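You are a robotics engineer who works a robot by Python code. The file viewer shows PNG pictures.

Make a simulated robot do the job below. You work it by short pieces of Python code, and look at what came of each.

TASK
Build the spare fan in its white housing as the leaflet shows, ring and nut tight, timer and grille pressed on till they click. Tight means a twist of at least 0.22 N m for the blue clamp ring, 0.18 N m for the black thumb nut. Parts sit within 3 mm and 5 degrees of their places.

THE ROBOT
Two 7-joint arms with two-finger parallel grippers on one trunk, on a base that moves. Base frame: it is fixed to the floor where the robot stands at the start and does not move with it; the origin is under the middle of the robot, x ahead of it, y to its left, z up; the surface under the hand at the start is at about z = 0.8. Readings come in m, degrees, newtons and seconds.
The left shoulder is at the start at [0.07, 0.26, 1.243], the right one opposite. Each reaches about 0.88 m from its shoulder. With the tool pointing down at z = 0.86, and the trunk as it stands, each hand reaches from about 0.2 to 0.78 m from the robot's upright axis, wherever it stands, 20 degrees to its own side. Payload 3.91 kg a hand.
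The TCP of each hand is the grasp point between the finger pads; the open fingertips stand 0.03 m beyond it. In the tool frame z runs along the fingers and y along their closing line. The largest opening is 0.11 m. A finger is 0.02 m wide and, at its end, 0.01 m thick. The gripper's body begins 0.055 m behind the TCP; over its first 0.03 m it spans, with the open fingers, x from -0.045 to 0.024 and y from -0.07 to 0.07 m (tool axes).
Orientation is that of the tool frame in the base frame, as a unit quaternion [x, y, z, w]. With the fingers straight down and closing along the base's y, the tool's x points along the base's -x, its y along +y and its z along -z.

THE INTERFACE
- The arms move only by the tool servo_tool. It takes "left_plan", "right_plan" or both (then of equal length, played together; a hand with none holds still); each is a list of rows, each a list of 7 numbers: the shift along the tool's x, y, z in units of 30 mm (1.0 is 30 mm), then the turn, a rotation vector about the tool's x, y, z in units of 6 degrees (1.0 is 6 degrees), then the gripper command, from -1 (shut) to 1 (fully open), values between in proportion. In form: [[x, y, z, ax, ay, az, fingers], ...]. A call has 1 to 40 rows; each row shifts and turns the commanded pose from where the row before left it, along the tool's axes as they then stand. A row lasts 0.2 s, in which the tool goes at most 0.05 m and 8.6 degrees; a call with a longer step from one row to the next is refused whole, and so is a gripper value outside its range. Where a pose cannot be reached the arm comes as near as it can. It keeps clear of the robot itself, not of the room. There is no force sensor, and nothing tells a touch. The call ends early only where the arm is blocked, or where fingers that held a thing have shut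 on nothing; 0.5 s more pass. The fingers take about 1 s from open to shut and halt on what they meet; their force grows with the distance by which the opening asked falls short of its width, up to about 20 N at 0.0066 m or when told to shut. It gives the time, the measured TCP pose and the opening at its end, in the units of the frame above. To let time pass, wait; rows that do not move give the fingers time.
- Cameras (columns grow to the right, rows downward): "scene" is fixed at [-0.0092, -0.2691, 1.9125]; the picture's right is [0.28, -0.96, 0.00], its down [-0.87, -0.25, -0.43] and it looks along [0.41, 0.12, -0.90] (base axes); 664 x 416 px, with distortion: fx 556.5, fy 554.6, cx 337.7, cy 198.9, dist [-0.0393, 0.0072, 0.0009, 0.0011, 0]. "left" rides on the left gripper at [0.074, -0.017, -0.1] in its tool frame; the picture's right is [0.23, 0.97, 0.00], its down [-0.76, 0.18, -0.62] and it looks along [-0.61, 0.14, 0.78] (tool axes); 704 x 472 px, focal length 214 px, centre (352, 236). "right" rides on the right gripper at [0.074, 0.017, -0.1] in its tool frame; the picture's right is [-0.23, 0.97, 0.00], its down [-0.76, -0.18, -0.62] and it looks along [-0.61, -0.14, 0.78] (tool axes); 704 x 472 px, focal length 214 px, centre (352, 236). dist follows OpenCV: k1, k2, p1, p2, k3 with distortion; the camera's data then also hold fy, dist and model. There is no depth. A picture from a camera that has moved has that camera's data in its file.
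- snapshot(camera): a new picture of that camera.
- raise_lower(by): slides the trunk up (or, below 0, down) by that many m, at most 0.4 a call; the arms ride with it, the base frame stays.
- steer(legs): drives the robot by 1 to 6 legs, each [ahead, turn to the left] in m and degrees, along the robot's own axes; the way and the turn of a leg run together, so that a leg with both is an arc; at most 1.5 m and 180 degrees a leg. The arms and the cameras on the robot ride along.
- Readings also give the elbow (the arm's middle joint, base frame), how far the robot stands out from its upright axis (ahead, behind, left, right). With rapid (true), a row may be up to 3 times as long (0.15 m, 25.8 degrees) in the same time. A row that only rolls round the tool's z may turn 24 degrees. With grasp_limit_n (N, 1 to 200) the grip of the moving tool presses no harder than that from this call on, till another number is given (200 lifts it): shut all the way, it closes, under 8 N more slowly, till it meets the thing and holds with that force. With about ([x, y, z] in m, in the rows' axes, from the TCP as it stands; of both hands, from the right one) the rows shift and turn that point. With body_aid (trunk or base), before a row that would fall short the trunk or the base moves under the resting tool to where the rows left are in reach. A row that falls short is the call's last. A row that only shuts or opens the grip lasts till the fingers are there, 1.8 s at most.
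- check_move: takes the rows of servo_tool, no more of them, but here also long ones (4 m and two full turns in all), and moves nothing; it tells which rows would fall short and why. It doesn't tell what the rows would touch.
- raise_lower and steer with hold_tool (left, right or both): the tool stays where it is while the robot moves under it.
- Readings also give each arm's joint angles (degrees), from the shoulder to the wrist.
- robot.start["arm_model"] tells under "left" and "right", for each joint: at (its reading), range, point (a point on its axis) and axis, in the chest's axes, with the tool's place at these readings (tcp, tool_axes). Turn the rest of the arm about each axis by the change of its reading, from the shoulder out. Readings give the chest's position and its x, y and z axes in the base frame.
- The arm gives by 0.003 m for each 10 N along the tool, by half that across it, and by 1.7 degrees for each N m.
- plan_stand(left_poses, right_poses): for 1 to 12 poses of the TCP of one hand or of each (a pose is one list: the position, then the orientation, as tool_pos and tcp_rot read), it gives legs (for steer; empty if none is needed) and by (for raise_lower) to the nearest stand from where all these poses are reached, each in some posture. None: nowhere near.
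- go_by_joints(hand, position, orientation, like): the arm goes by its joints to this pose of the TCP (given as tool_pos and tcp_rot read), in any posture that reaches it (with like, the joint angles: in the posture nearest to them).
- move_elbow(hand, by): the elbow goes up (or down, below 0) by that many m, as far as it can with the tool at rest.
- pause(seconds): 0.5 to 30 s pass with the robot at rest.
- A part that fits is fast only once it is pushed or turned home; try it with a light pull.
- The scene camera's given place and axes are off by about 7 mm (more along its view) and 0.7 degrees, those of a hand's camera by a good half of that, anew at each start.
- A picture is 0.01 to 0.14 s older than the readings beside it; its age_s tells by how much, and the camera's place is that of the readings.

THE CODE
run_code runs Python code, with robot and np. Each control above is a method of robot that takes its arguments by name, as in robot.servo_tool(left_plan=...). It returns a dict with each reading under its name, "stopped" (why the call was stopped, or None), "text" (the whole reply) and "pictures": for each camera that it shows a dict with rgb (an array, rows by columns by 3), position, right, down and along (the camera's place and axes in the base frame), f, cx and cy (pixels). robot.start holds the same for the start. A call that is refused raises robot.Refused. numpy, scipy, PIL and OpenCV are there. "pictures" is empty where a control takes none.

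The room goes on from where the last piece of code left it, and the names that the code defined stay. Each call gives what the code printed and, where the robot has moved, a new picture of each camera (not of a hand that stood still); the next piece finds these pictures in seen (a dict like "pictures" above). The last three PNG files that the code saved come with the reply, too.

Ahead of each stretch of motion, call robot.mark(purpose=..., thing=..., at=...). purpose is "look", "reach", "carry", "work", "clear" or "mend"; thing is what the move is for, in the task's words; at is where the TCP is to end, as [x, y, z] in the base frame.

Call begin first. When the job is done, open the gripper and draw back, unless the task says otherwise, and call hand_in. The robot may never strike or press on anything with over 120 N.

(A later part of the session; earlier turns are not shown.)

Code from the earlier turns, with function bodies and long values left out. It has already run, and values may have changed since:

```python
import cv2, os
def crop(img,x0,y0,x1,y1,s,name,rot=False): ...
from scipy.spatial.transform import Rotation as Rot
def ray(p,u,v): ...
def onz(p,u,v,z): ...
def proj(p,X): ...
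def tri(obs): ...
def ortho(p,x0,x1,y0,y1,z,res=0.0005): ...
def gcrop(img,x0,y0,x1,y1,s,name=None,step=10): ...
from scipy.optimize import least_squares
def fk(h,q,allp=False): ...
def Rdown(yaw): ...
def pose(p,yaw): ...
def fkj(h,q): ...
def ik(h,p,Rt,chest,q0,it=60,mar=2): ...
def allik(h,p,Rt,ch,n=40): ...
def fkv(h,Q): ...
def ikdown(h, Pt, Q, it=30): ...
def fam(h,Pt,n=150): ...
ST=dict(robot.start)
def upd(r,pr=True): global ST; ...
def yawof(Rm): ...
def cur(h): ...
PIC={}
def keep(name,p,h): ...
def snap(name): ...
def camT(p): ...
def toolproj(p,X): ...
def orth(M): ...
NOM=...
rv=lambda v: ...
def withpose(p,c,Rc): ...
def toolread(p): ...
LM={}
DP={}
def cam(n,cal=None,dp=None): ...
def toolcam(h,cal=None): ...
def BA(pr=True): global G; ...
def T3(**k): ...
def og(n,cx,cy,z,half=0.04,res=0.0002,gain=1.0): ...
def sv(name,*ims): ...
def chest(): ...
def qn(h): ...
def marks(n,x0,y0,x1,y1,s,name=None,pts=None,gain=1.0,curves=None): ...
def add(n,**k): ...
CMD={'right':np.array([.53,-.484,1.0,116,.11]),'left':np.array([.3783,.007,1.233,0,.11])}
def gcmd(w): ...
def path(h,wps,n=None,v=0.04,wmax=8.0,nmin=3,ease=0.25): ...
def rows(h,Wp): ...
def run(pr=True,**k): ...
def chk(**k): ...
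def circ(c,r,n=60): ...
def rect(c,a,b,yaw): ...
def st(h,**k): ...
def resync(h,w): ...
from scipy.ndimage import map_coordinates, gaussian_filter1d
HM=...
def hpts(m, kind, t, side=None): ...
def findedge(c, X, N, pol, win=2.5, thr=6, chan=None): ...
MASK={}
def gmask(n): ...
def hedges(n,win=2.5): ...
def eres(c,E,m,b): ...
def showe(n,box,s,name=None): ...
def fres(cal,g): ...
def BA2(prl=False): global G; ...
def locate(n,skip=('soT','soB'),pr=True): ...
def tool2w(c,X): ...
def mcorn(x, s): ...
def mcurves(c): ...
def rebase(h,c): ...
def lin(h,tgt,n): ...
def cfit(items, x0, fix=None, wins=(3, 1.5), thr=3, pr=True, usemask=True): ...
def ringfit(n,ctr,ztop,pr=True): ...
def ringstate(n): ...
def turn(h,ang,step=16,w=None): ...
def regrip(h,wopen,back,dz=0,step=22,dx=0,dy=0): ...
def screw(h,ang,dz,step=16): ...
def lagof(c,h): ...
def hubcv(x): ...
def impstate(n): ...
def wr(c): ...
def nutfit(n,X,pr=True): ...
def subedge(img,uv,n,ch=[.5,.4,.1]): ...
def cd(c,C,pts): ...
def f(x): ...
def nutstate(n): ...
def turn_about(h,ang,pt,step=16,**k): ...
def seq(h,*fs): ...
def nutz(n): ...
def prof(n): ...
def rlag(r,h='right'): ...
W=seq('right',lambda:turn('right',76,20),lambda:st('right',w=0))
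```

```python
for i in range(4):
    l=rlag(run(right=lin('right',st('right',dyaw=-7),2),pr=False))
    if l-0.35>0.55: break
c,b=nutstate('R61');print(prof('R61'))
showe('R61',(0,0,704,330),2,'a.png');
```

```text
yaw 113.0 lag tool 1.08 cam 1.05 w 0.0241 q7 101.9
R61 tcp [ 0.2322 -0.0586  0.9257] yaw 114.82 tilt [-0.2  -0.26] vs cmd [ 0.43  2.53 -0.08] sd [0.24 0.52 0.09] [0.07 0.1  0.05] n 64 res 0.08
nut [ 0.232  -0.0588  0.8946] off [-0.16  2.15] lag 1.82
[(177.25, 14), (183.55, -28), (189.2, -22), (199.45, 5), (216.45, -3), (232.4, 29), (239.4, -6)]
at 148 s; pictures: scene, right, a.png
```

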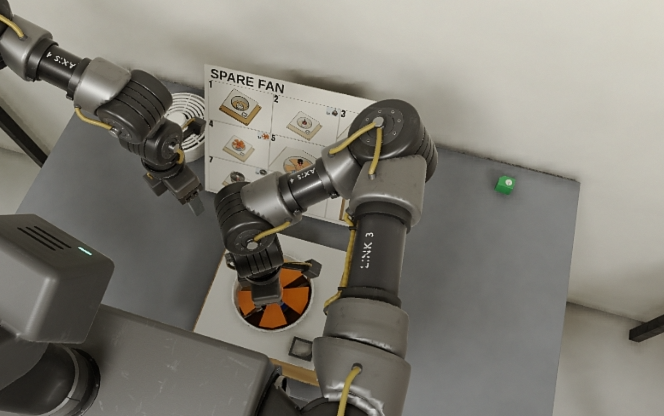

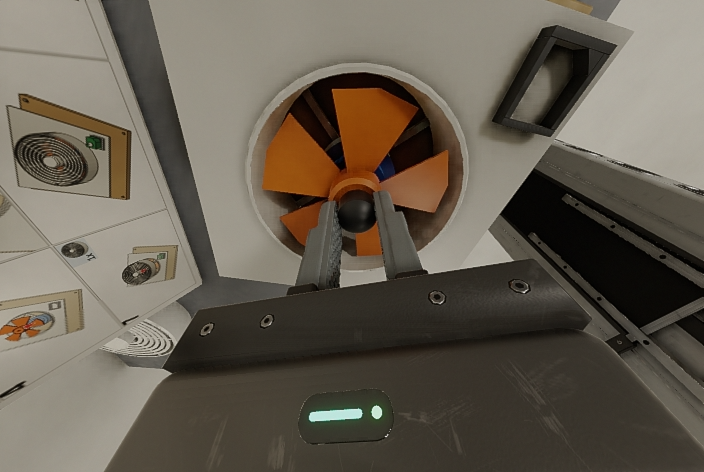

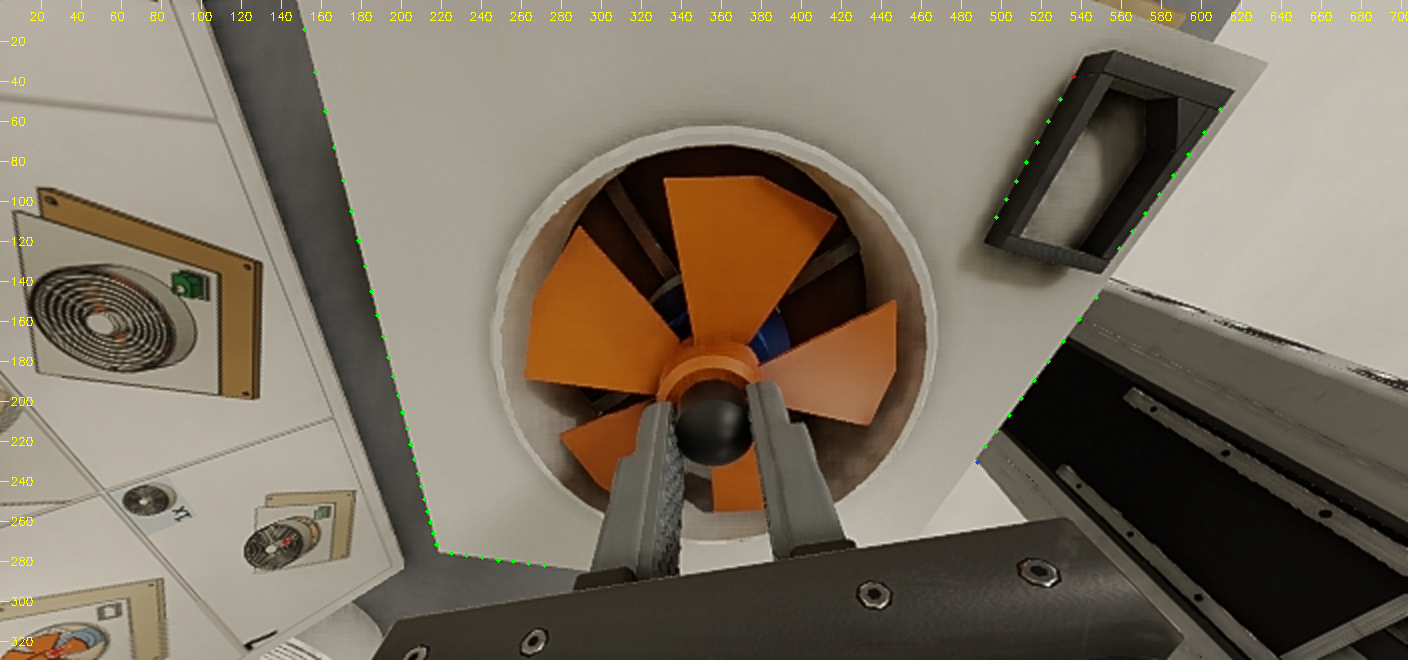

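```python
def marg(h,p,bx,by,th,z=1.292):
    q=Rot.from_euler('z',-th,degrees=True).apply(np.array(p)-[bx,by,z]);a=fam(h,q,300);return int(a[0]),a[1].round(0)
for bx in(-.03,-.015,0): print('timer',bx,marg('right',[.621,-.462,.843],bx,0,0))
for bx,th in((-.13,-12),(-.14,-15),(-.16,-18)):
    by=-bx*np.sin(np.radians(-th/2))
    print(bx,th,'socket',marg('right',[.144,-.149,.92],bx,by,th),marg('right',[.144,-.149,.945],bx,by,th)[0],'grille',marg('left',[.557,.287,.87],bx,by,th)[0],marg('left',[.232,-.061,.95],bx,by,th)[0],marg('left',[.232,-.061,1.0],bx,by,th)[0])
print({k:LM[k] for k in LM if k[0]=='t' or k=='dial'})
marks('R40',125,10,250,115,9,'a.png',pts={},gain=1.8);
```

```text
timer -0.03 (3, array([  75.,   18., -144.,   18.,  -47.,   46.,    1.]))
timer -0.015 (20, array([  76.,   23., -126.,   23.,  -58.,   31.,    1.]))
timer 0 (25, array([  79.,   29., -121.,   37.,  -58.,   22.,    1.]))
-0.13 -12 socket (10, array([ 102.,   -5., -137.,  134.,  -45.,  -20.,    0.])) 7 grille 25 18 18
-0.14 -15 socket (14, array([  89.,    5., -117.,  130.,  -70.,  -18.,    1.])) 11 grille 25 20 21
-0.16 -18 socket (20, array([  92.,    3., -119.,  124.,  -64.,  -14.,    0.])) 17 grille 25 23 24
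{'tabFR': array([ 0.6855, -0.6299,  0.7993]), 'dial': array([ 0.6195, -0.4675,  0.833 ]), 't1': array([ 0.6327, -0.48  ,  0.8301]), 't2': array([ 0.6071, -0.4781,  0.8304]), 't3': array([ 0.6098, -0.4446,  0.8311]), 't4': array([ 0.6267, -0.4455,  0.831 ]), 't5': array([ 0.6336, -0.4579,  0.8337]), 't1b': array([ 0.6323, -0.48  ,  0.7988]), 't2b': array([ 0.6071, -0.4779,  0.7997])}
at 148 s; pictures: a.png
```

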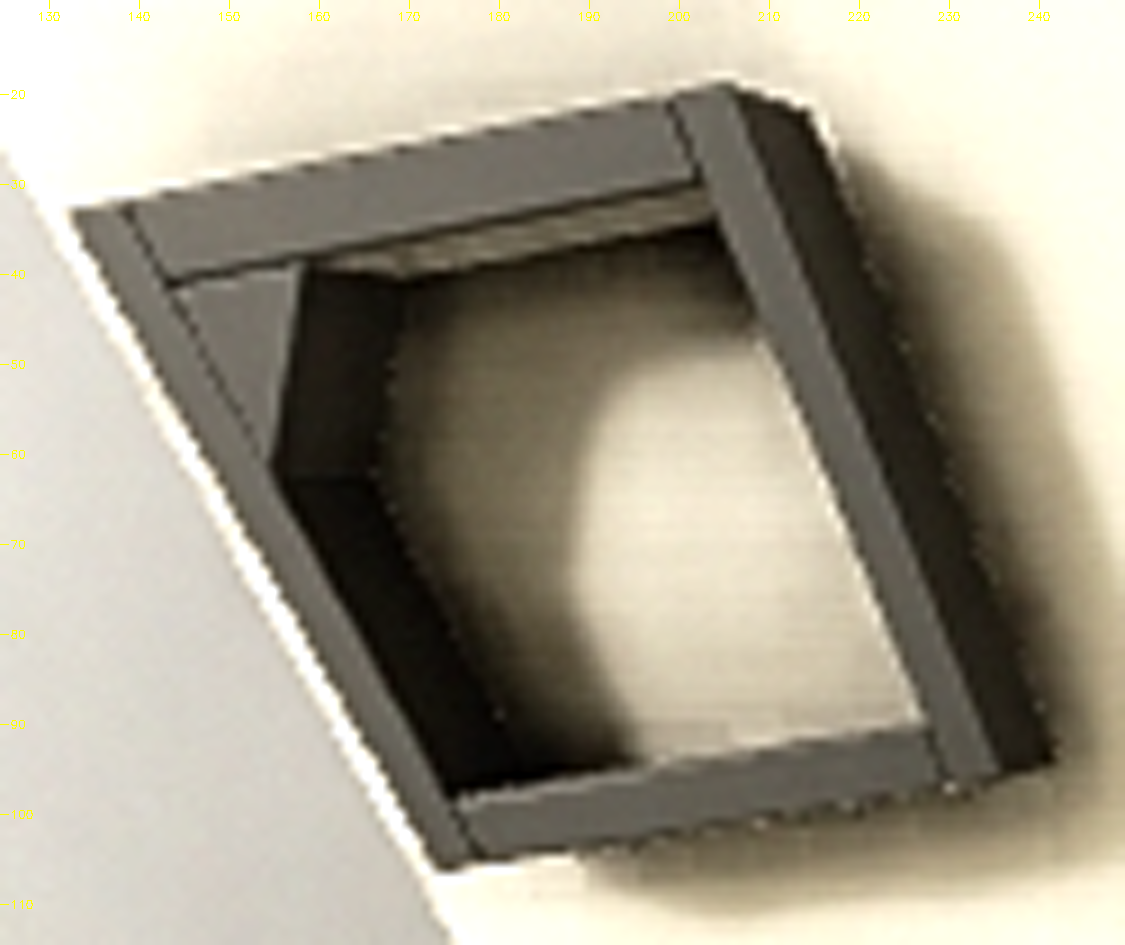

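```python
TC=np.array([.6213,-.4623])
W=seq('right',lambda:st('right',w=.036),lambda:path('right',[[.233,-.063,.958,111,.04],[.32,-.24,.965,72,.05],[.44,-.41,.93,25,.056],[TC[0]-.08,TC[1],.885,-4.5,.056]],v=0.036))
r=chk(right=W);print(len(W))
if 'every row' in r['text']:
    robot.mark(purpose='reach',thing='timer',at=[.6213,-.4623,.843])
    run(right=W);snap('L62');DP['L62']=DP['L40']
    upd(robot.steer(legs=[[0.075,0]]));snap('R63');snap('S63');snap('L63')
    marks('L62',470,110,660,260,6,'a.png',pts={})
    marks('R63',300,140,420,250,9,'b.png')
```

```text
every row is in reach
23
t 153.3 right cmd [ 0.5413 -0.4623  0.885  -4.5     0.056 ] err mm [1.  1.3 2.9] dyaw 0.14 tilt [0.23 0.11] w 0.0568 q [  84.2   33.3 -118.8   46.3  -62.2   17.7  112.9] chest [-0.0785 -0.0002  1.2941]
t 155.1 stopped: None chest [-0.0067, -0.0006, 1.2932]
  left [0.4106 0.1414 0.9967] yaw 149.98 z [-0.001  -0.0039] w 0.0709 q [ 101.    19.1 -113.4  122.5  -67.7   -1.4  -19.2]
  right [ 0.6156 -0.461   0.8888] yaw -4.24 z [0.0061 0.0018] w 0.0568 q [  84.2   33.4 -118.9   46.4  -62.2   17.6  112.9]
at 155 s; pictures: scene, right, left, a.png, b.png
```

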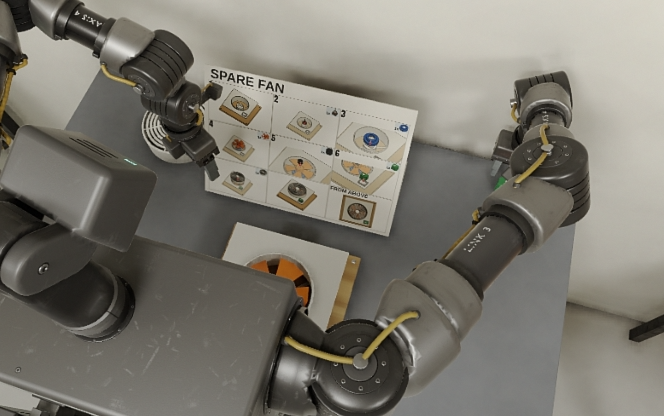

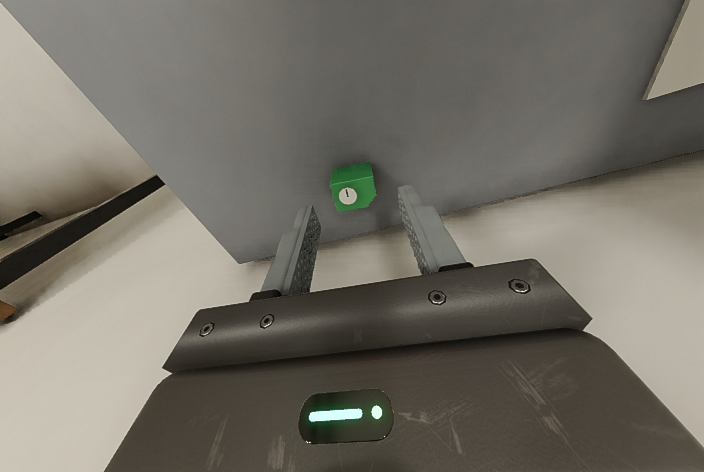

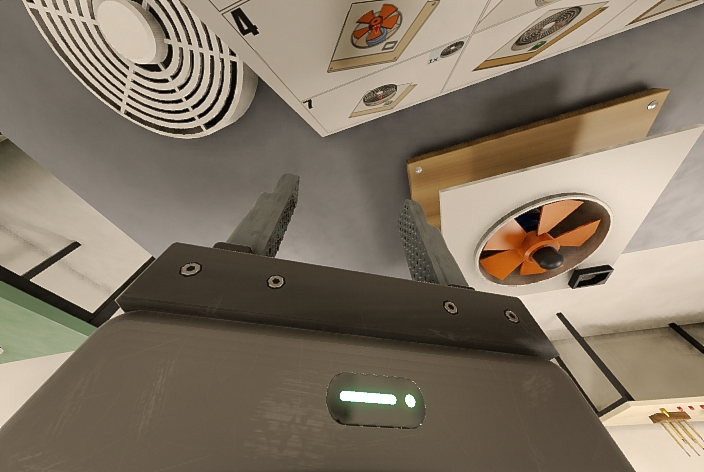

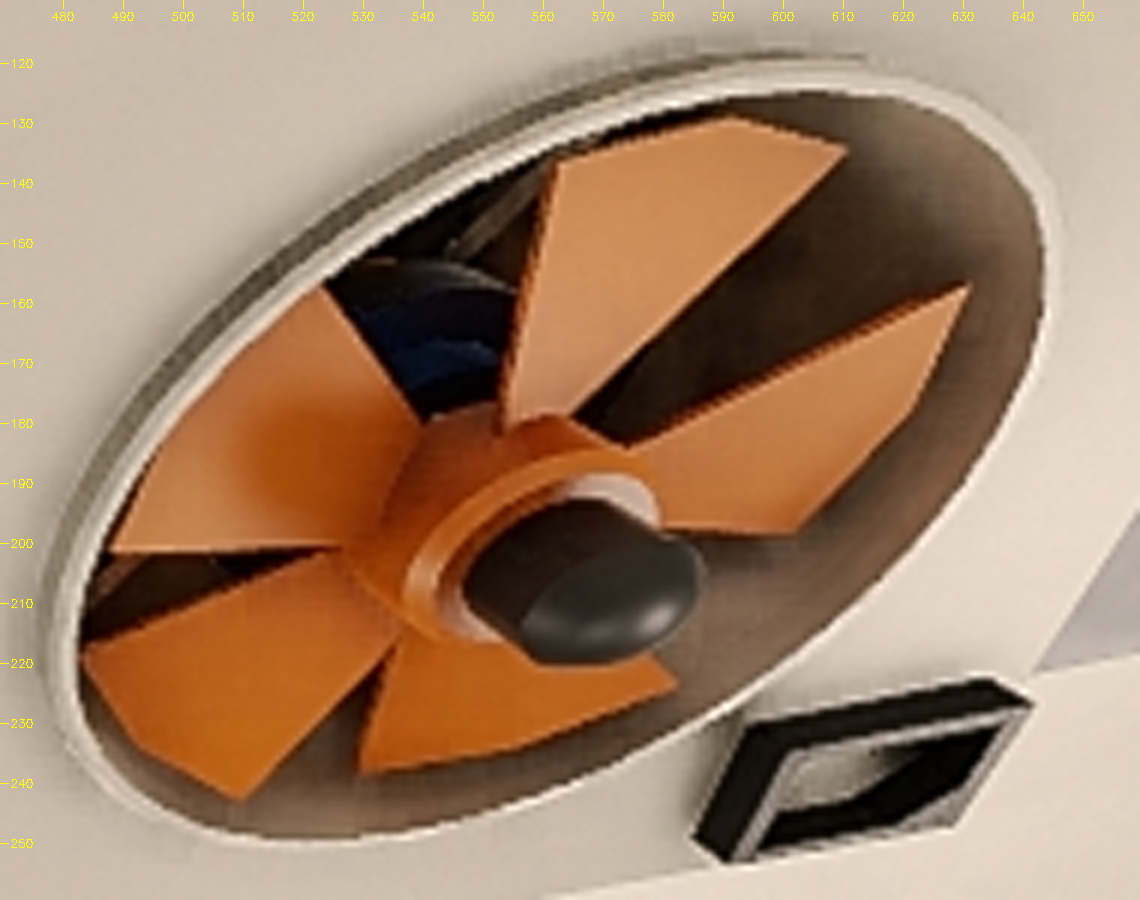

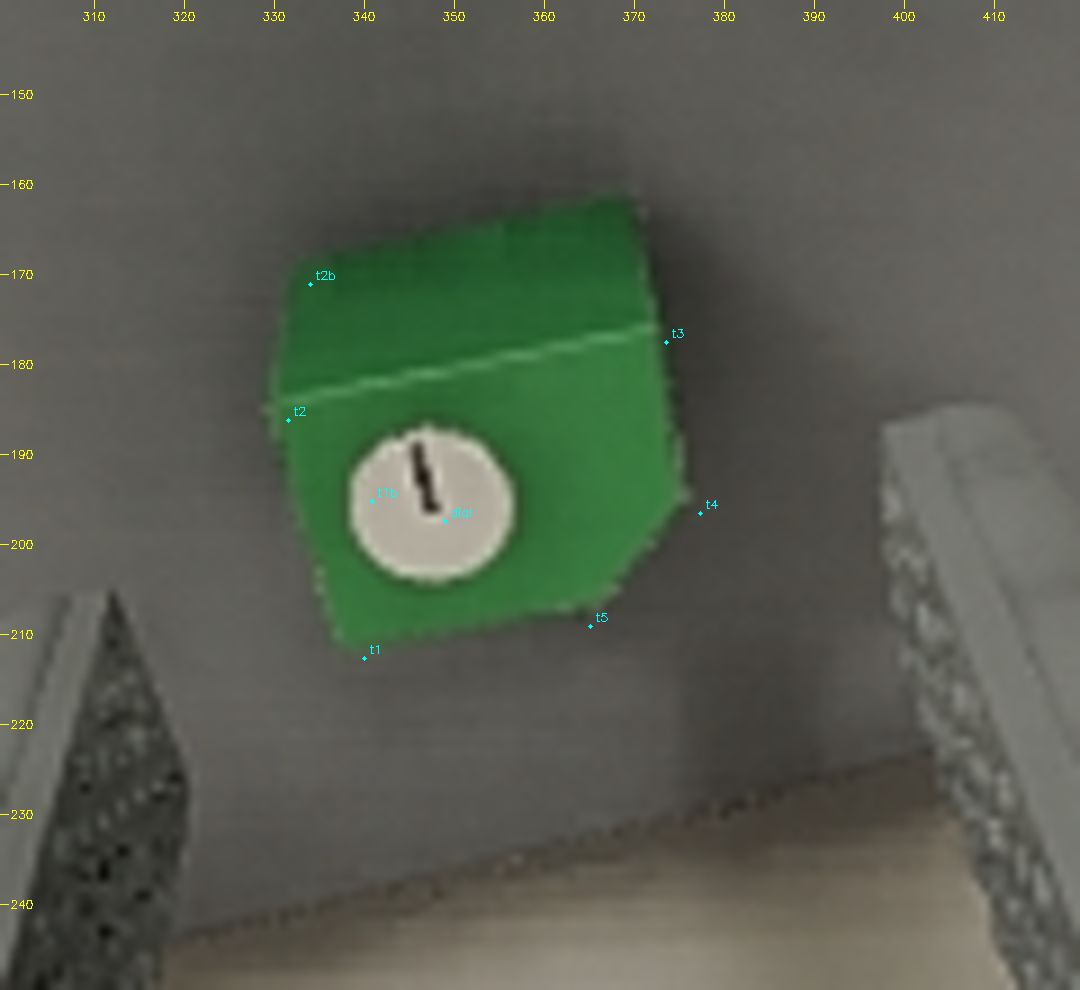

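```python
def segedges(c,A,B,n,chan,win,thr,pol=0,ctr=None,M=None):
    t=np.linspace(.15,.85,n);X=A+(B-A)*t[:,None];uv=proj(c,X);a,b=proj(c,[A,B]);tt=(b-a)/np.linalg.norm(b-a);nn=np.array([-tt[1],tt[0]])
    if ctr is not None and (uv.mean(0)-proj(c,ctr)[0])@nn<0: nn=-nn
    g=c['rgb'].astype(float)@np.array(chan);s=np.arange(-win-1,win+1.01,.125)
    pr=sum(map_coordinates(g,[uv[:,1,None]+s*nn[1]+o*tt[1],uv[:,0,None]+s*nn[0]+o*tt[0]],order=1,mode='nearest') for o in(-1,0,1))/3
    d=gaussian_filter1d(pr,5,axis=1,order=1)[:,8:-8]*8;s=s[8:-8];d=np.abs(d) if pol==0 else d*pol;k=d.argmax(1)
    e=uv+nn*s[k][:,None];ok=(d.max(1)>thr)&(k>0)&(k<len(s)-1)&(e>3).all(1)&(e<[700,468]).all(1)
    if M is not None: ok&=M[np.clip(e[:,1].round().astype(int),0,M.shape[0]-1),np.clip(e[:,0].round().astype(int),0,M.shape[1]-1)]==0
    return t[ok],e[ok],nn
TD=np.array([.013,.017,.030,.010])
def tverts(x):
    a,b,H,k=x[6:10];V=np.array([[a,-b],[-a,-b],[-a,b],[a-k,b],[a,b-k]]);V=np.vstack([np.c_[V,np.zeros(5)],np.c_[V,np.full(5,H)]])
    return V@(rv([x[3],x[4],0])@rv([0,0,x[5]])).T+x[:3]
def tfit(ns,x0,sig,wins=(3.5,2,1.2),pr=True):
    x=np.array(x0,float);x0=x.copy();sv_={n:MASK.pop(n,None) for n in ns};Ms={n:cv2.erode(gmask(n),np.ones((5,5),np.uint8)) for n in ns}
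    for n in ns:
        if sv_[n] is not None: MASK[n]=sv_[n]
    for win in wins:
        D=[];V=tverts(x)
        for n in ns:
            c=cam(n);hull=cv2.convexHull(proj(c,V).astype(np.float32),returnPoints=False).ravel()
            for i,j in zip(hull,np.roll(hull,-1)):
                t,e,nn=segedges(c,V[i],V[j],8,[-.6,1,-.4],win,2.0,-1,V.mean(0),Ms[n])
                if len(t): D.append((c,i,j,t,e,nn))
        def res(x):
            V=tverts(x);return np.concatenate([(proj(c,V[i]+(V[j]-V[i])*t[:,None])-e)@nn for c,i,j,t,e,nn in D])
        def f(x): r=res(x)/.35;return np.r_[np.sign(r)*np.sqrt(np.log1p(r*r)),(x-x0)/sig]
        s=least_squares(f,x,x_scale=.001);x=s.x
    sd=np.sqrt(np.diag(np.linalg.inv(s.jac.T@s.jac)))
    if pr: print('timer',(x[:3]*1e3).round(2),np.degrees(x[3:6]).round(2),(x[6:]*1e3).round(2),'sd',(sd[:3]*1e3).round(2),np.degrees(sd[3:6]).round(2),len(res(x)),np.median(np.abs(res(x))).round(2))
    return x
TX=tfit(['R2','R3','R14','R0','S5'],[*TC,.8003,0,0,np.radians(-4.5),*TD],[.003]*3+[1e-4,1e-4,.05]+[.001]*4);TD=TX[6:]
x=tfit(['R63'],TX,[.003,.003,.0005,1e-4,1e-4,.05]+[1e-5]*4)
c=cam('R63');CMD['right'][:3]=c['tp'];CMD['right'][3]=yawof(c['tR']);CMD['left'][:3]=cur('left')[0]
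tgt=(x[:3]+TX[:3])/2+[-.002,.00015,.0425]
W=path('right',[[*tgt,np.degrees(TX[5]),.05]],n=6);r=chk(right=W)
if 'every row' in r['text']:
    run(right=W);snap('R64');x=tfit(['R64'],TX,[.003,.003,.0007,1e-4,1e-4,.05]+[1e-5]*4);c=cam('R64');print(c['tR'].T@(x[:3]-c['tp'])*1e3)
    def tcv(x): V=tverts(x);return [V[[0,1,2,3,4,0]],V[[5,6,7,8,9,5]]]
    marks('R64',300,150,420,260,9,'b.png',pts={},curves=tcv(x))
```

```text
timer [ 620.69 -462.97  801.13] [-0.    0.   -5.84] [12.72 16.55 30.87  8.65] sd [0.06 0.05 0.15] [0.01 0.01 0.27] 280 0.17
timer [ 618.   -462.96  802.7 ] [-0.    0.   -6.48] [12.72 16.55 30.87  8.65] sd [0.18 0.1  0.34] [0.01 0.01 0.52] 56 0.19
every row is in reach
t 156.7 right cmd [ 0.6173 -0.4628  0.8444 -5.8415  0.05  ] err mm [ 0.9 -1.2 -1.2] dyaw -0.00 tilt [0.13 0.22] w 0.0508 q [  78.    28.9 -120.1   35.4  -58.5   21.6  111.5] chest [-0.0039 -0.0021  1.2937]
timer [ 621.18 -462.82  801.63] [-0.    0.   -5.76] [12.72 16.55 30.87  8.65] sd [0.16 0.07 0.22] [0.01 0.01 0.38] 56 0.1
[-2.4885  1.0033 42.4926]
at 157 s; pictures: scene, right, b.png
```

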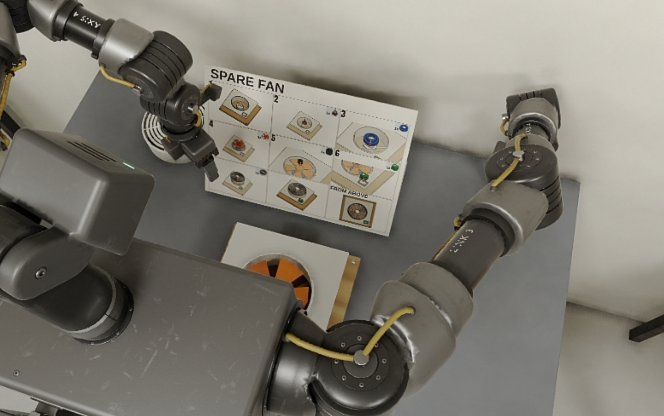

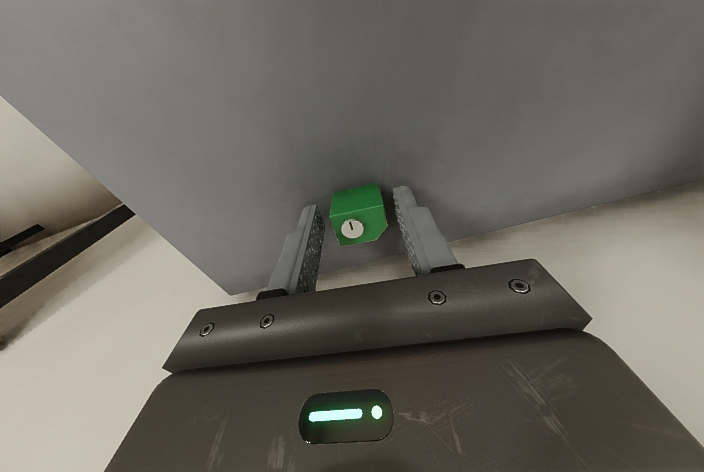

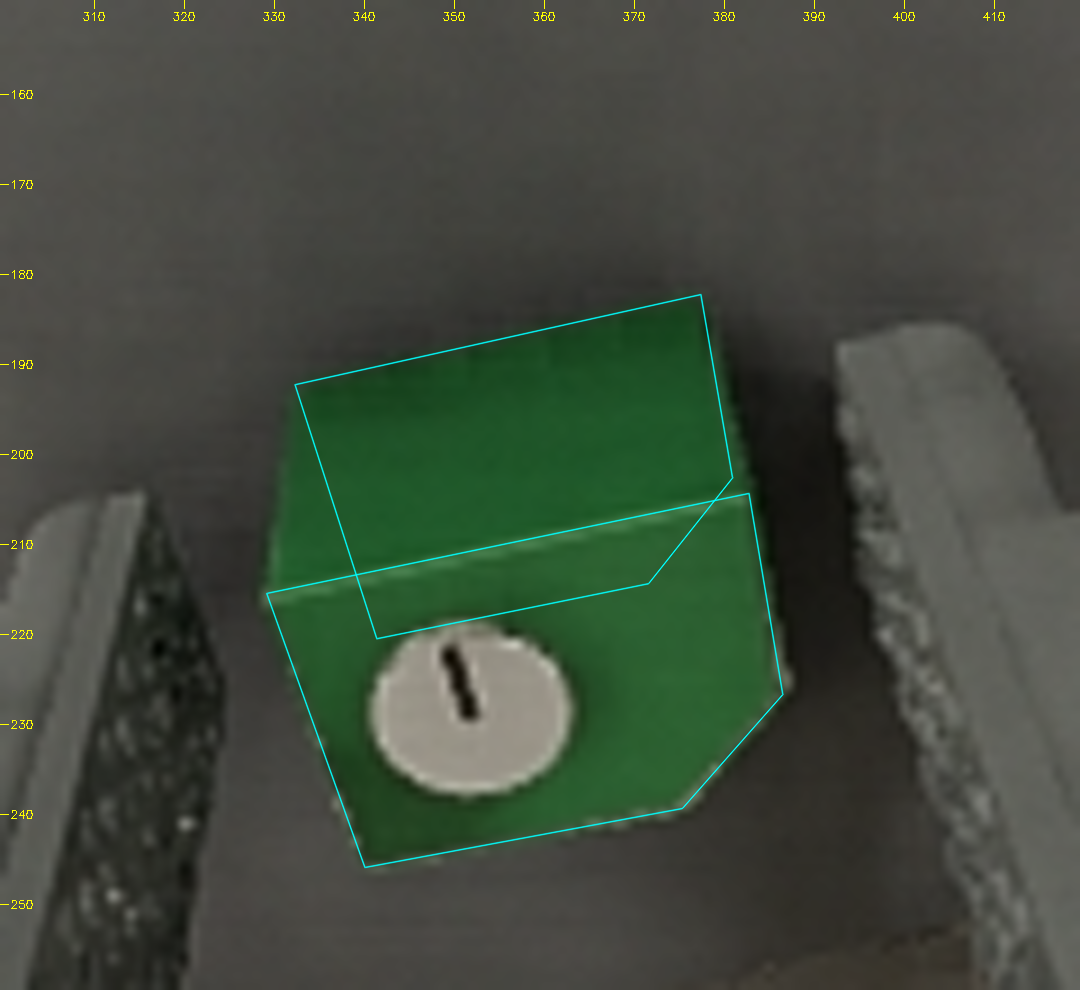

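```python
a=st('right',dy=.001,w=.04);b=a.copy();b[4]=0
run(right=np.array([a,b]));snap('R65');x=tfit(['R65'],x,[.003,.003,.0007,.01,.01,.05]+[1e-5]*4);c=cam('R65');print(c['tR'].T@(x[:3]-c['tp'])*1e3)
W=path('right',[[.61,-.46,.885,0,0],[.53,-.39,.94,35,0],[.45,-.27,.955,80,0]],v=0.034)
r=chk(right=W)
if 'every row' in r['text'] and ST['right_gripper_width']>.03:
    robot.mark(purpose='carry',thing='timer',at=[.146,-.149,.92])
    r=run(right=W)
    if not r['stopped']:
        r=upd(robot.steer(legs=[[-0.145,-15]]));print(r['text']);snap('R66');snap('L66');snap('S66')
```

```text
t 157.5 right cmd [ 0.6173 -0.4618  0.8444 -5.8415  0.    ] err mm [ 0.3  0.  -0.7] dyaw -0.00 tilt [0.13 0.22] w 0.0332 q [  78.    28.8 -119.9   35.7  -58.6   21.2  111.7] chest [-0.004  -0.002   1.2938]
timer [ 620.45 -461.42  801.02] [ 0.19 -0.3  -6.48] [12.72 16.55 30.87  8.65] sd [0.22 0.21 0.41] [0.51 0.5  0.63] 26 0.07
[-2.5931 -0.1143 42.3177]
every row is in reach
t 160.9 right cmd [ 0.45  -0.27   0.955 80.     0.   ] err mm [-0.1 -0.8 -0.2] dyaw 0.18 tilt [0.03 0.32] w 0.0332 q [  97.2   38.1 -118.5  115.5  -65.5   -4.9   84.9] chest [-0.0041 -0.0022  1.294 ]
t 163.0 stopped: None chest [-0.1456, 0.018, 1.2935]
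  left [0.2939 0.0473 0.9959] yaw 134.97 z [-0.0037  0.0015] w 0.0709 q [ 101.    19.2 -113.4  122.5  -67.7   -1.4  -19.2]
  right [ 0.2243 -0.3595  0.9515] yaw 65.19 z [ 0.0032 -0.0051] w 0.0332 q [  97.2   37.7 -118.5  115.6  -65.8   -5.2   85.3]
time: 163.0
left_tool_pos: [0.2939, 0.0473, 0.9959]
left_tcp_rot: [0.924, -0.383, -0.002, 0.0]
left_gripper_width: 0.0709
left_joint angles: [101.0, 19.2, -113.4, 122.5, -67.7, -1.4, -19.2]
left_elbow: [0.3612, 0.2498, 1.352]
right_tool_pos: [0.2243, -0.3595, 0.9515]
right_tcp_rot: [-0.539, 0.843, -0.003, 0.0]
right_gripper_width: 0.0332
right_joint angles: [97.2, 37.7, -118.5, 115.6, -65.8, -5.2, 85.3]
right_elbow: [0.1036, -0.5339, 1.3167]
trunk travel left (down, up): [-0.804, 0.136]
robot x, y, heading: [-0.1461, 0.018, -14.9]
stands out: [0.516, 0.284, 0.429, 0.548]
chest position: [-0.1456, 0.018, 1.2935]
chest axes: [[0.9659, -0.2588, -0.0012], [0.2588, 0.9659, -0.0002], [0.0012, -0.0001, 1.0]]
at 163 s; pictures: scene, right, left
```

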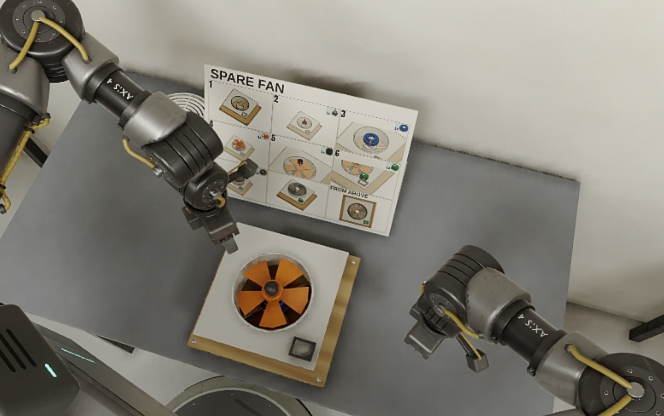

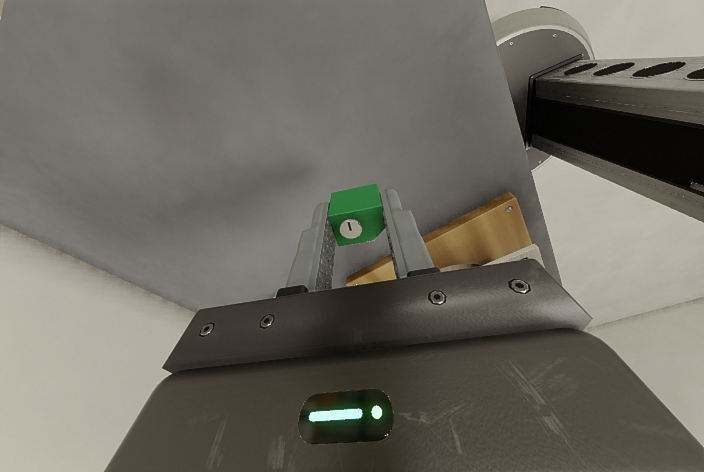

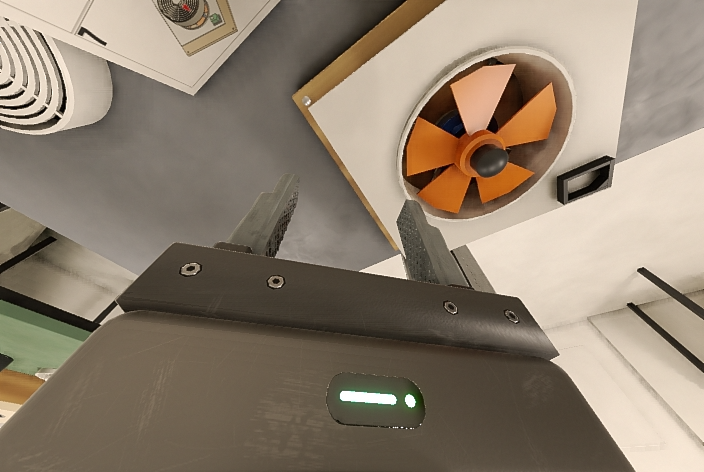

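```python
for h,n in(('right','R66'),('left','L66')):
    c=cam(n);CMD[h][:3]=c['tp'];CMD[h][3]=yawof(c['tR'])
SO=np.array([HM['cx']+HM['sx'],HM['cy']+HM['sy']])
W=path('right',[[.155,-.175,.952,170,0],[SO[0]+.0026,SO[1],.938,180,0]],v=0.03)
r=chk(right=W)
TMASK=[(326,190),(378,178),(388,228),(376,244),(338,250),(326,218)]
def timerstate(n,free=True):
    snap(n);MASK[n]=[TMASK];c=locate(n,('pk','hub','bot','rim'))
    b=tool2w(c,TT)[0];print('bottom',b,'off',((b[:2]-SO)*1e3).round(2));return c,b
TT=np.array([-.0026,0,.0423])
if 'every row' in r['text']:
    run(right=W);c,b=timerstate('R67');snap('L67')
    showe('R67',(0,0,704,330),2,'a.png');marks('L67',530,130,704,260,7,'b.png',pts={})
```

```text
every row is in reach
t 167.3 right cmd [  0.1465  -0.149    0.938  180.       0.    ] err mm [-1.9 -0.3 -1. ] dyaw -0.11 tilt [-0.   -0.23] w 0.0332 q [  92.9    4.1 -117.1  130.1  -67.2  -14.6   17.5] chest [-0.147   0.0184  1.2938]
R67 tcp [ 0.145  -0.1492  0.9377] yaw 179.84 tilt [-0.05 -0.22] vs cmd [-1.52 -0.23 -0.34] sd [0.24 0.25 0.52] [0.16 0.09 0.09] n 45 res 0.06
bottom [ 0.1423 -0.1494  0.8954] off [-1.56 -0.39]
at 167 s; pictures: scene, right, a.png, b.png
```

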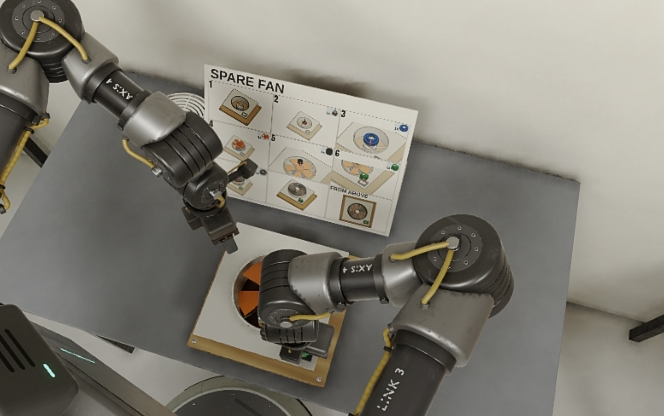

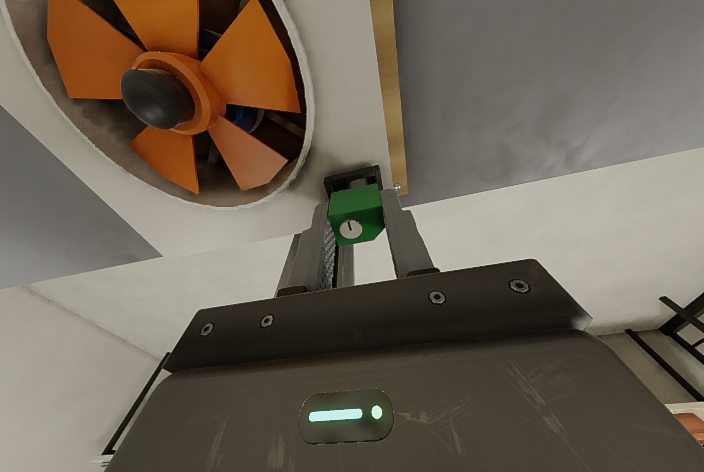

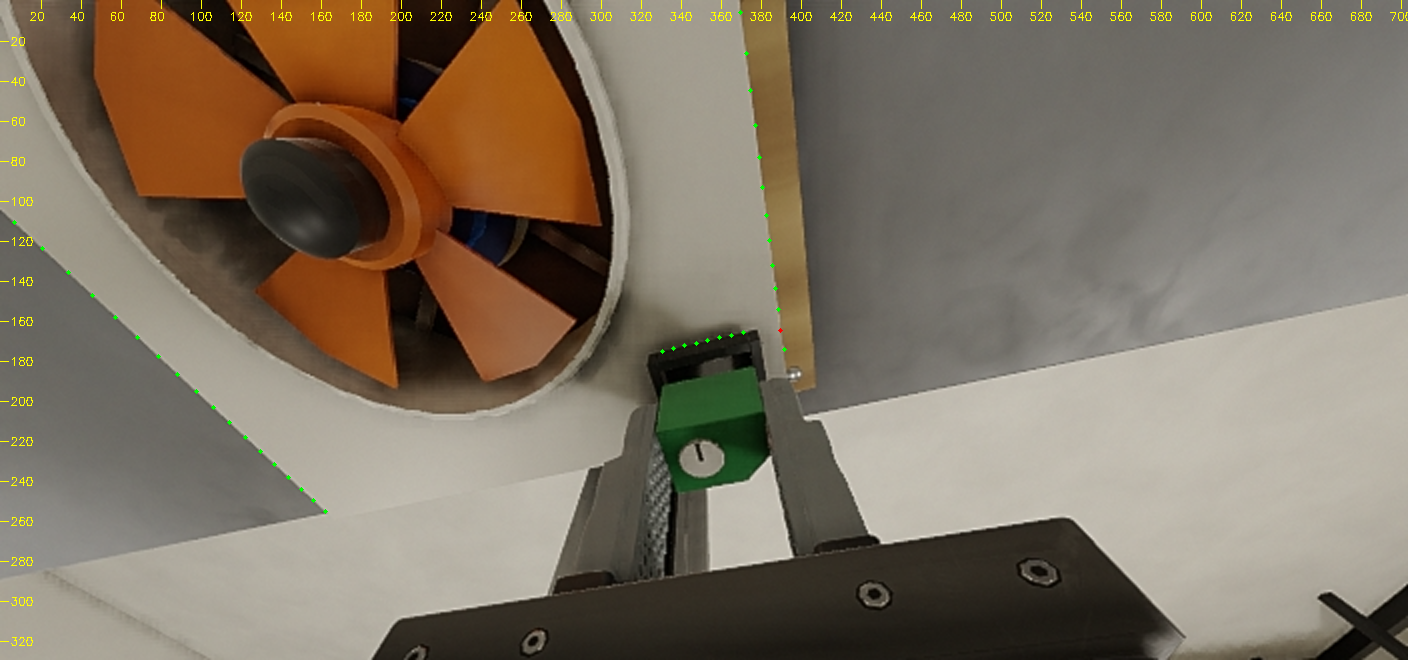

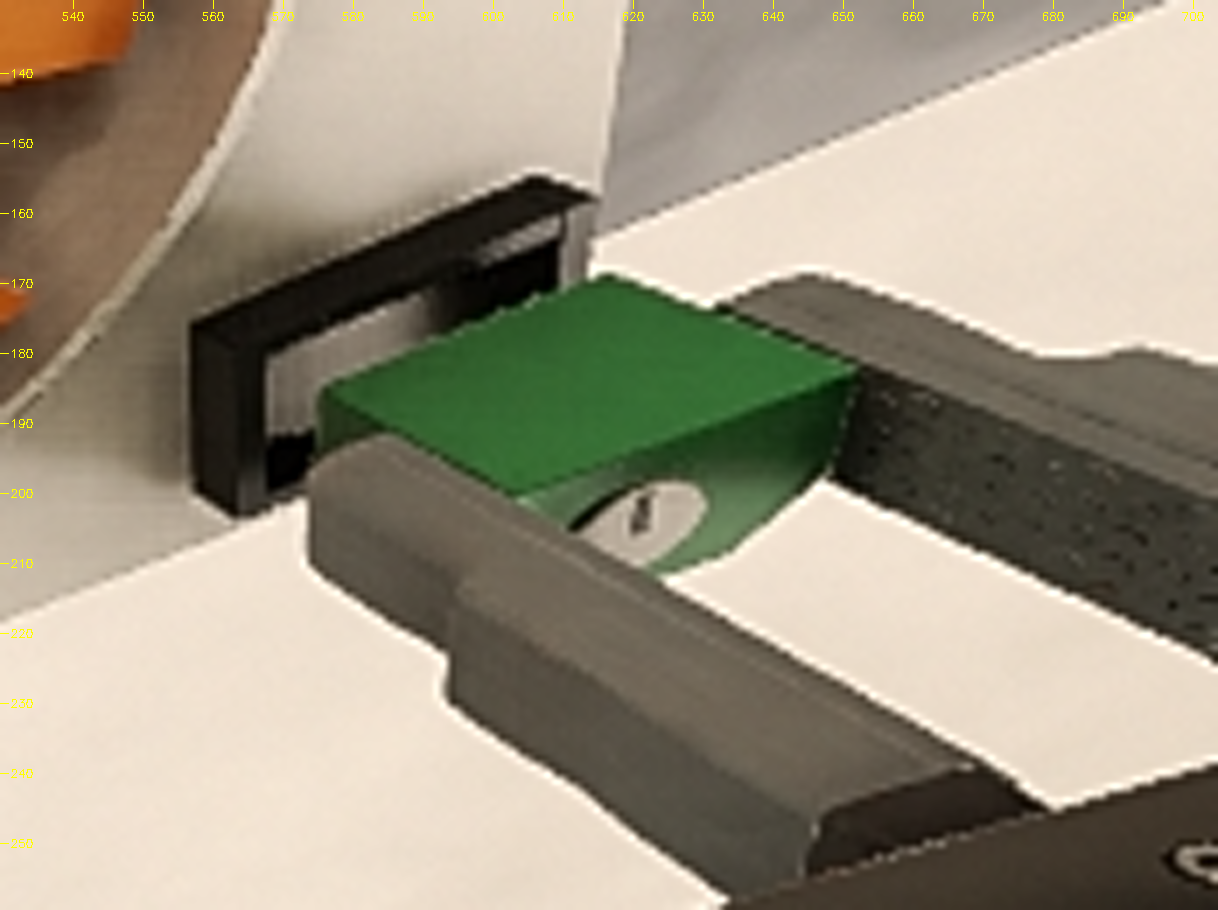

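```python
Q=np.array([onz(cam('R40'),*uv,HM['zs']) for uv in[(202,30),(227.3,89.8),(174.7,98.3),(143,41.3)]]);print(Q,Q.mean(0),SO)
LMASKT=[(572,186),(612,166),(704,160),(704,300),(600,300),(570,215)]
MASK['L67']=[LMASKT];locate('L67',('pk','hub','bot'));c=locate('R67',('pk','hub','bot'))
b=tool2w(c,TT)[0]
x=tfit(['R67','L67'],[*b,0,0,np.pi,*TD],[.003,.003,.002,.01,.01,.02]+[2e-4]*4);TT=c['tR'].T@(x[:3]-c['tp']);print(TT*1e3,(x[:2]-SO)*1e3)
SI=rect([*SO,HM['zs']],.0266,.0344,0)
sv('a.png',marks('R67',315,155,400,255,8,pts={},curves=tcv(x)+[SI],gain=1.6),marks('L67',550,145,660,220,8,pts={},curves=tcv(x)+[SI]))
```

```text
[[ 0.1304 -0.1319  0.8875]
 [ 0.1574 -0.1315  0.8875]
 [ 0.1572 -0.1662  0.8875]
 [ 0.1304 -0.1664  0.8875]] [ 0.1439 -0.149   0.8875] [ 0.1439 -0.149 ]
L67 tcp [0.2928 0.0469 0.9952] yaw 134.85 tilt [ 0.   -0.14] vs cmd [-0.72  0.3   0.07] sd [0.16 0.18 0.23] [0.07 0.06 0.03] n 102 res 0.09
R67 tcp [ 0.145  -0.1492  0.9378] yaw 179.84 tilt [-0.06 -0.24] vs cmd [-1.47 -0.19 -0.24] sd [0.16 0.12 0.22] [0.06 0.09 0.08] n 59 res 0.07
timer [ 142.65 -149.1   895.17] [  0.31   0.23 179.39] [12.59 16.68 31.    8.95] sd [0.15 0.16 0.17] [0.45 0.4  0.57] 66 0.18
[-2.308  -0.2621 42.591 ] [-1.2262 -0.104 ]
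at 167 s; pictures: a.png
```

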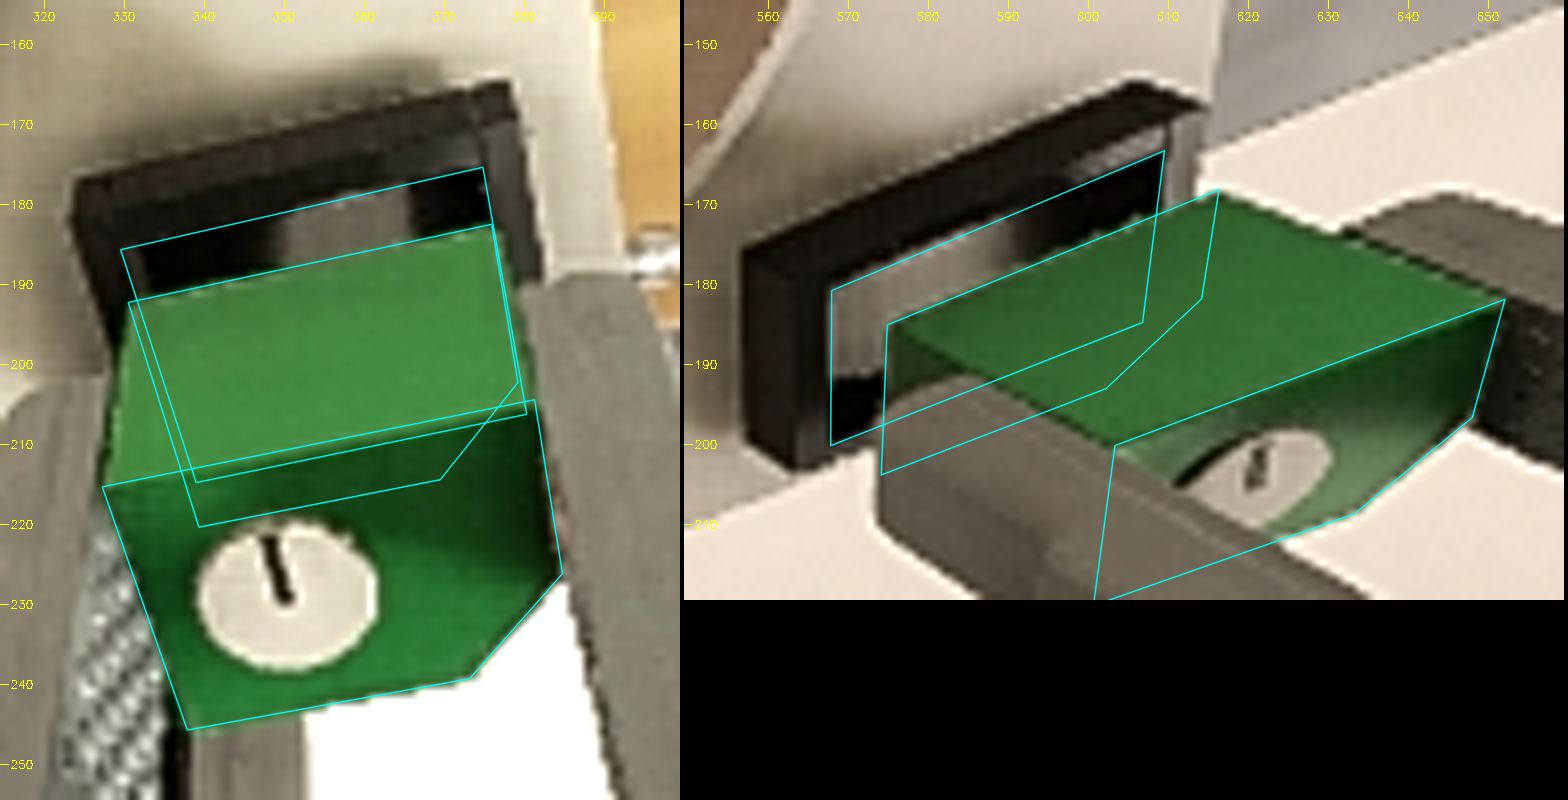

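```python
def timerstate(n):
    snap(n);MASK[n]=[TMASK];c=locate(n,('pk','hub','bot'))
    b=tool2w(c,TT)[0];print('bottom',b,'off',((b[:2]-SO)*1e3).round(2));return c,b
run(right=lin('right',st('right',dx=.0012,dy=.0001,dz=-.0058,dyaw=.3),3));c,b=timerstate('R68')
if np.abs(b[:2]-SO).max()<.001:
    a=st('right',dx=(SO[0]-b[0])*.8,dy=(SO[1]-b[1])*.8,dz=-.0006);W=np.array([a+[0,0,-.002*i,0,0] for i in range(5)])
    run(right=W);c,b=timerstate('R69');snap('L69');DP['L69']=DP['L67'];MASK['L69']=[]
    x=tfit(['R69','L69'],[*b,0,0,np.pi,*x[6:]],[.003,.003,.002,.01,.01,.02]+[1e-5]*4)
    sv('a.png',marks('R69',315,155,400,255,8,pts={},gain=1.6),marks('L69',550,145,660,220,8,pts={}))
```

```text
t 168.3 right cmd [  0.1477  -0.1489   0.9322 180.3      0.    ] err mm [-1.7 -0.1 -0.8] dyaw 0.04 tilt [ 0.   -0.23] w 0.0332 q [  92.2    4.1 -117.5  129.3  -67.1  -15.1   16.3] chest [-0.1469  0.0186  1.2938]
R68 tcp [ 0.1457 -0.1491  0.9327] yaw -179.67 tilt [-0.06 -0.24] vs cmd [-1.96 -0.19  0.53] sd [0.14 0.11 0.2 ] [0.05 0.09 0.07] n 58 res 0.06
bottom [ 0.1434 -0.149   0.8901] off [-0.52 -0.02]
t 169.6 right cmd [  0.1481  -0.1489   0.9236 180.3      0.    ] err mm [-1.4 -1.5  3.1] dyaw 0.04 tilt [-0.11 -0.11] w 0.0332 q [  91.2    4.3 -117.9  128.3  -66.9  -15.7   15.2] chest [-0.1478  0.0203  1.2943]
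R69 tcp [ 0.1466 -0.1489  0.9261] yaw -179.74 tilt [-0.08 -0.13] vs cmd [-1.48  0.01  2.54] sd [0.14 0.11 0.2 ] [0.05 0.1  0.08] n 54 res 0.07
bottom [ 0.1442 -0.1487  0.8835] off [0.36 0.28]
timer [ 143.66 -148.29  884.25] [ -0.35   1.23 178.87] [12.59 16.68 31.    8.95] sd [0.19 0.21 0.17] [0.45 0.42 0.56] 53 0.17
at 170 s; pictures: scene, right, a.png
```

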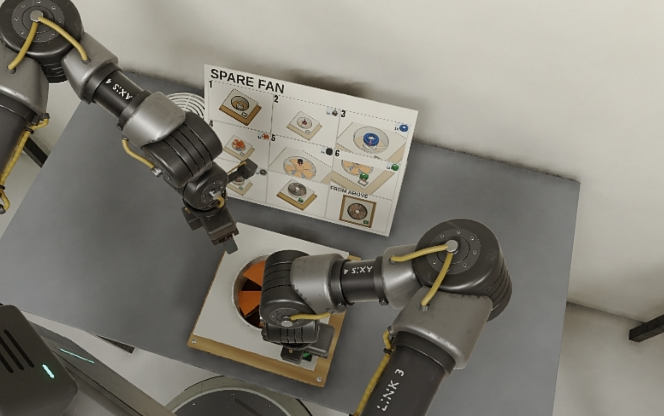

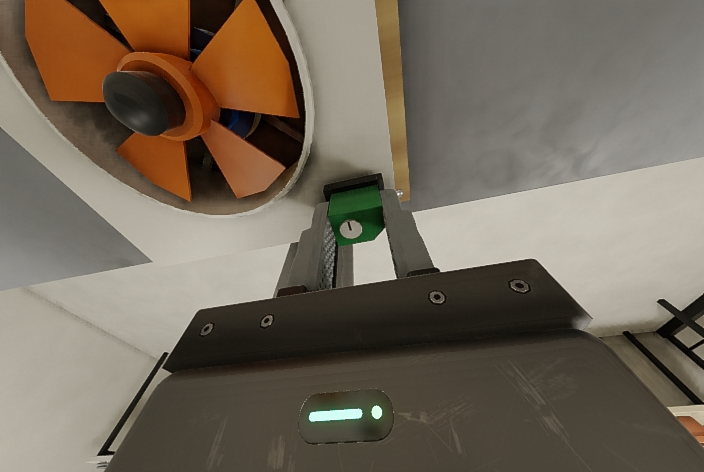

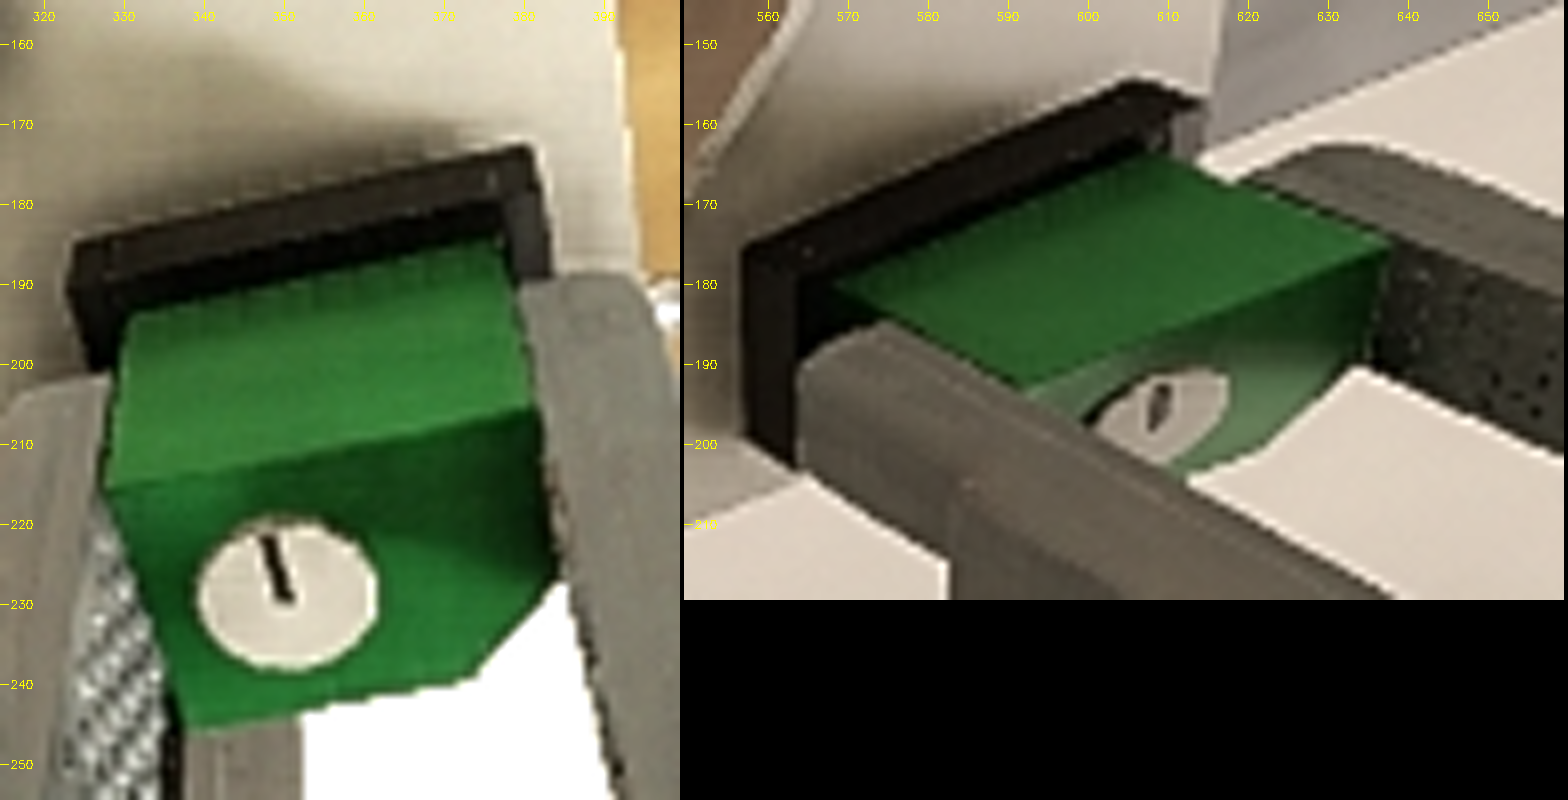

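```python
robot.mark(purpose='work',thing='timer',at=[.146,-.149,.92])
run(right=lin('right',st('right',dz=-.007,dx=-.0002),5));c,b=timerstate('R70');snap('L70');DP['L70']=DP['L67'];MASK['L70']=[]
sv('a.png',marks('R70',315,155,400,255,8,pts={},gain=1.6),marks('L70',550,145,660,220,8,pts={},curves=tcv(np.r_[SO,HM['zp'],0,0,np.pi,x[6:]])[1:]))
```

```text
t 170.8 right cmd [  0.1479  -0.1489   0.9166 180.3      0.    ] err mm [-0.5 -0.5  5.3] dyaw 0.04 tilt [ 0.   -0.23] w 0.0332 q [  90.5    4.2 -118.3  127.7  -66.9  -16.3   14.8] chest [-0.1479  0.0201  1.2942]
R70 tcp [ 0.1467 -0.1489  0.921 ] yaw -179.75 tilt [-0.05 -0.19] vs cmd [-1.18 -0.01  4.4 ] sd [0.25 0.16 0.25] [0.07 0.1  0.1 ] n 45 res 0.08
bottom [ 0.1444 -0.1488  0.8784] off [0.48 0.21]
at 171 s; pictures: scene, right, a.png
```

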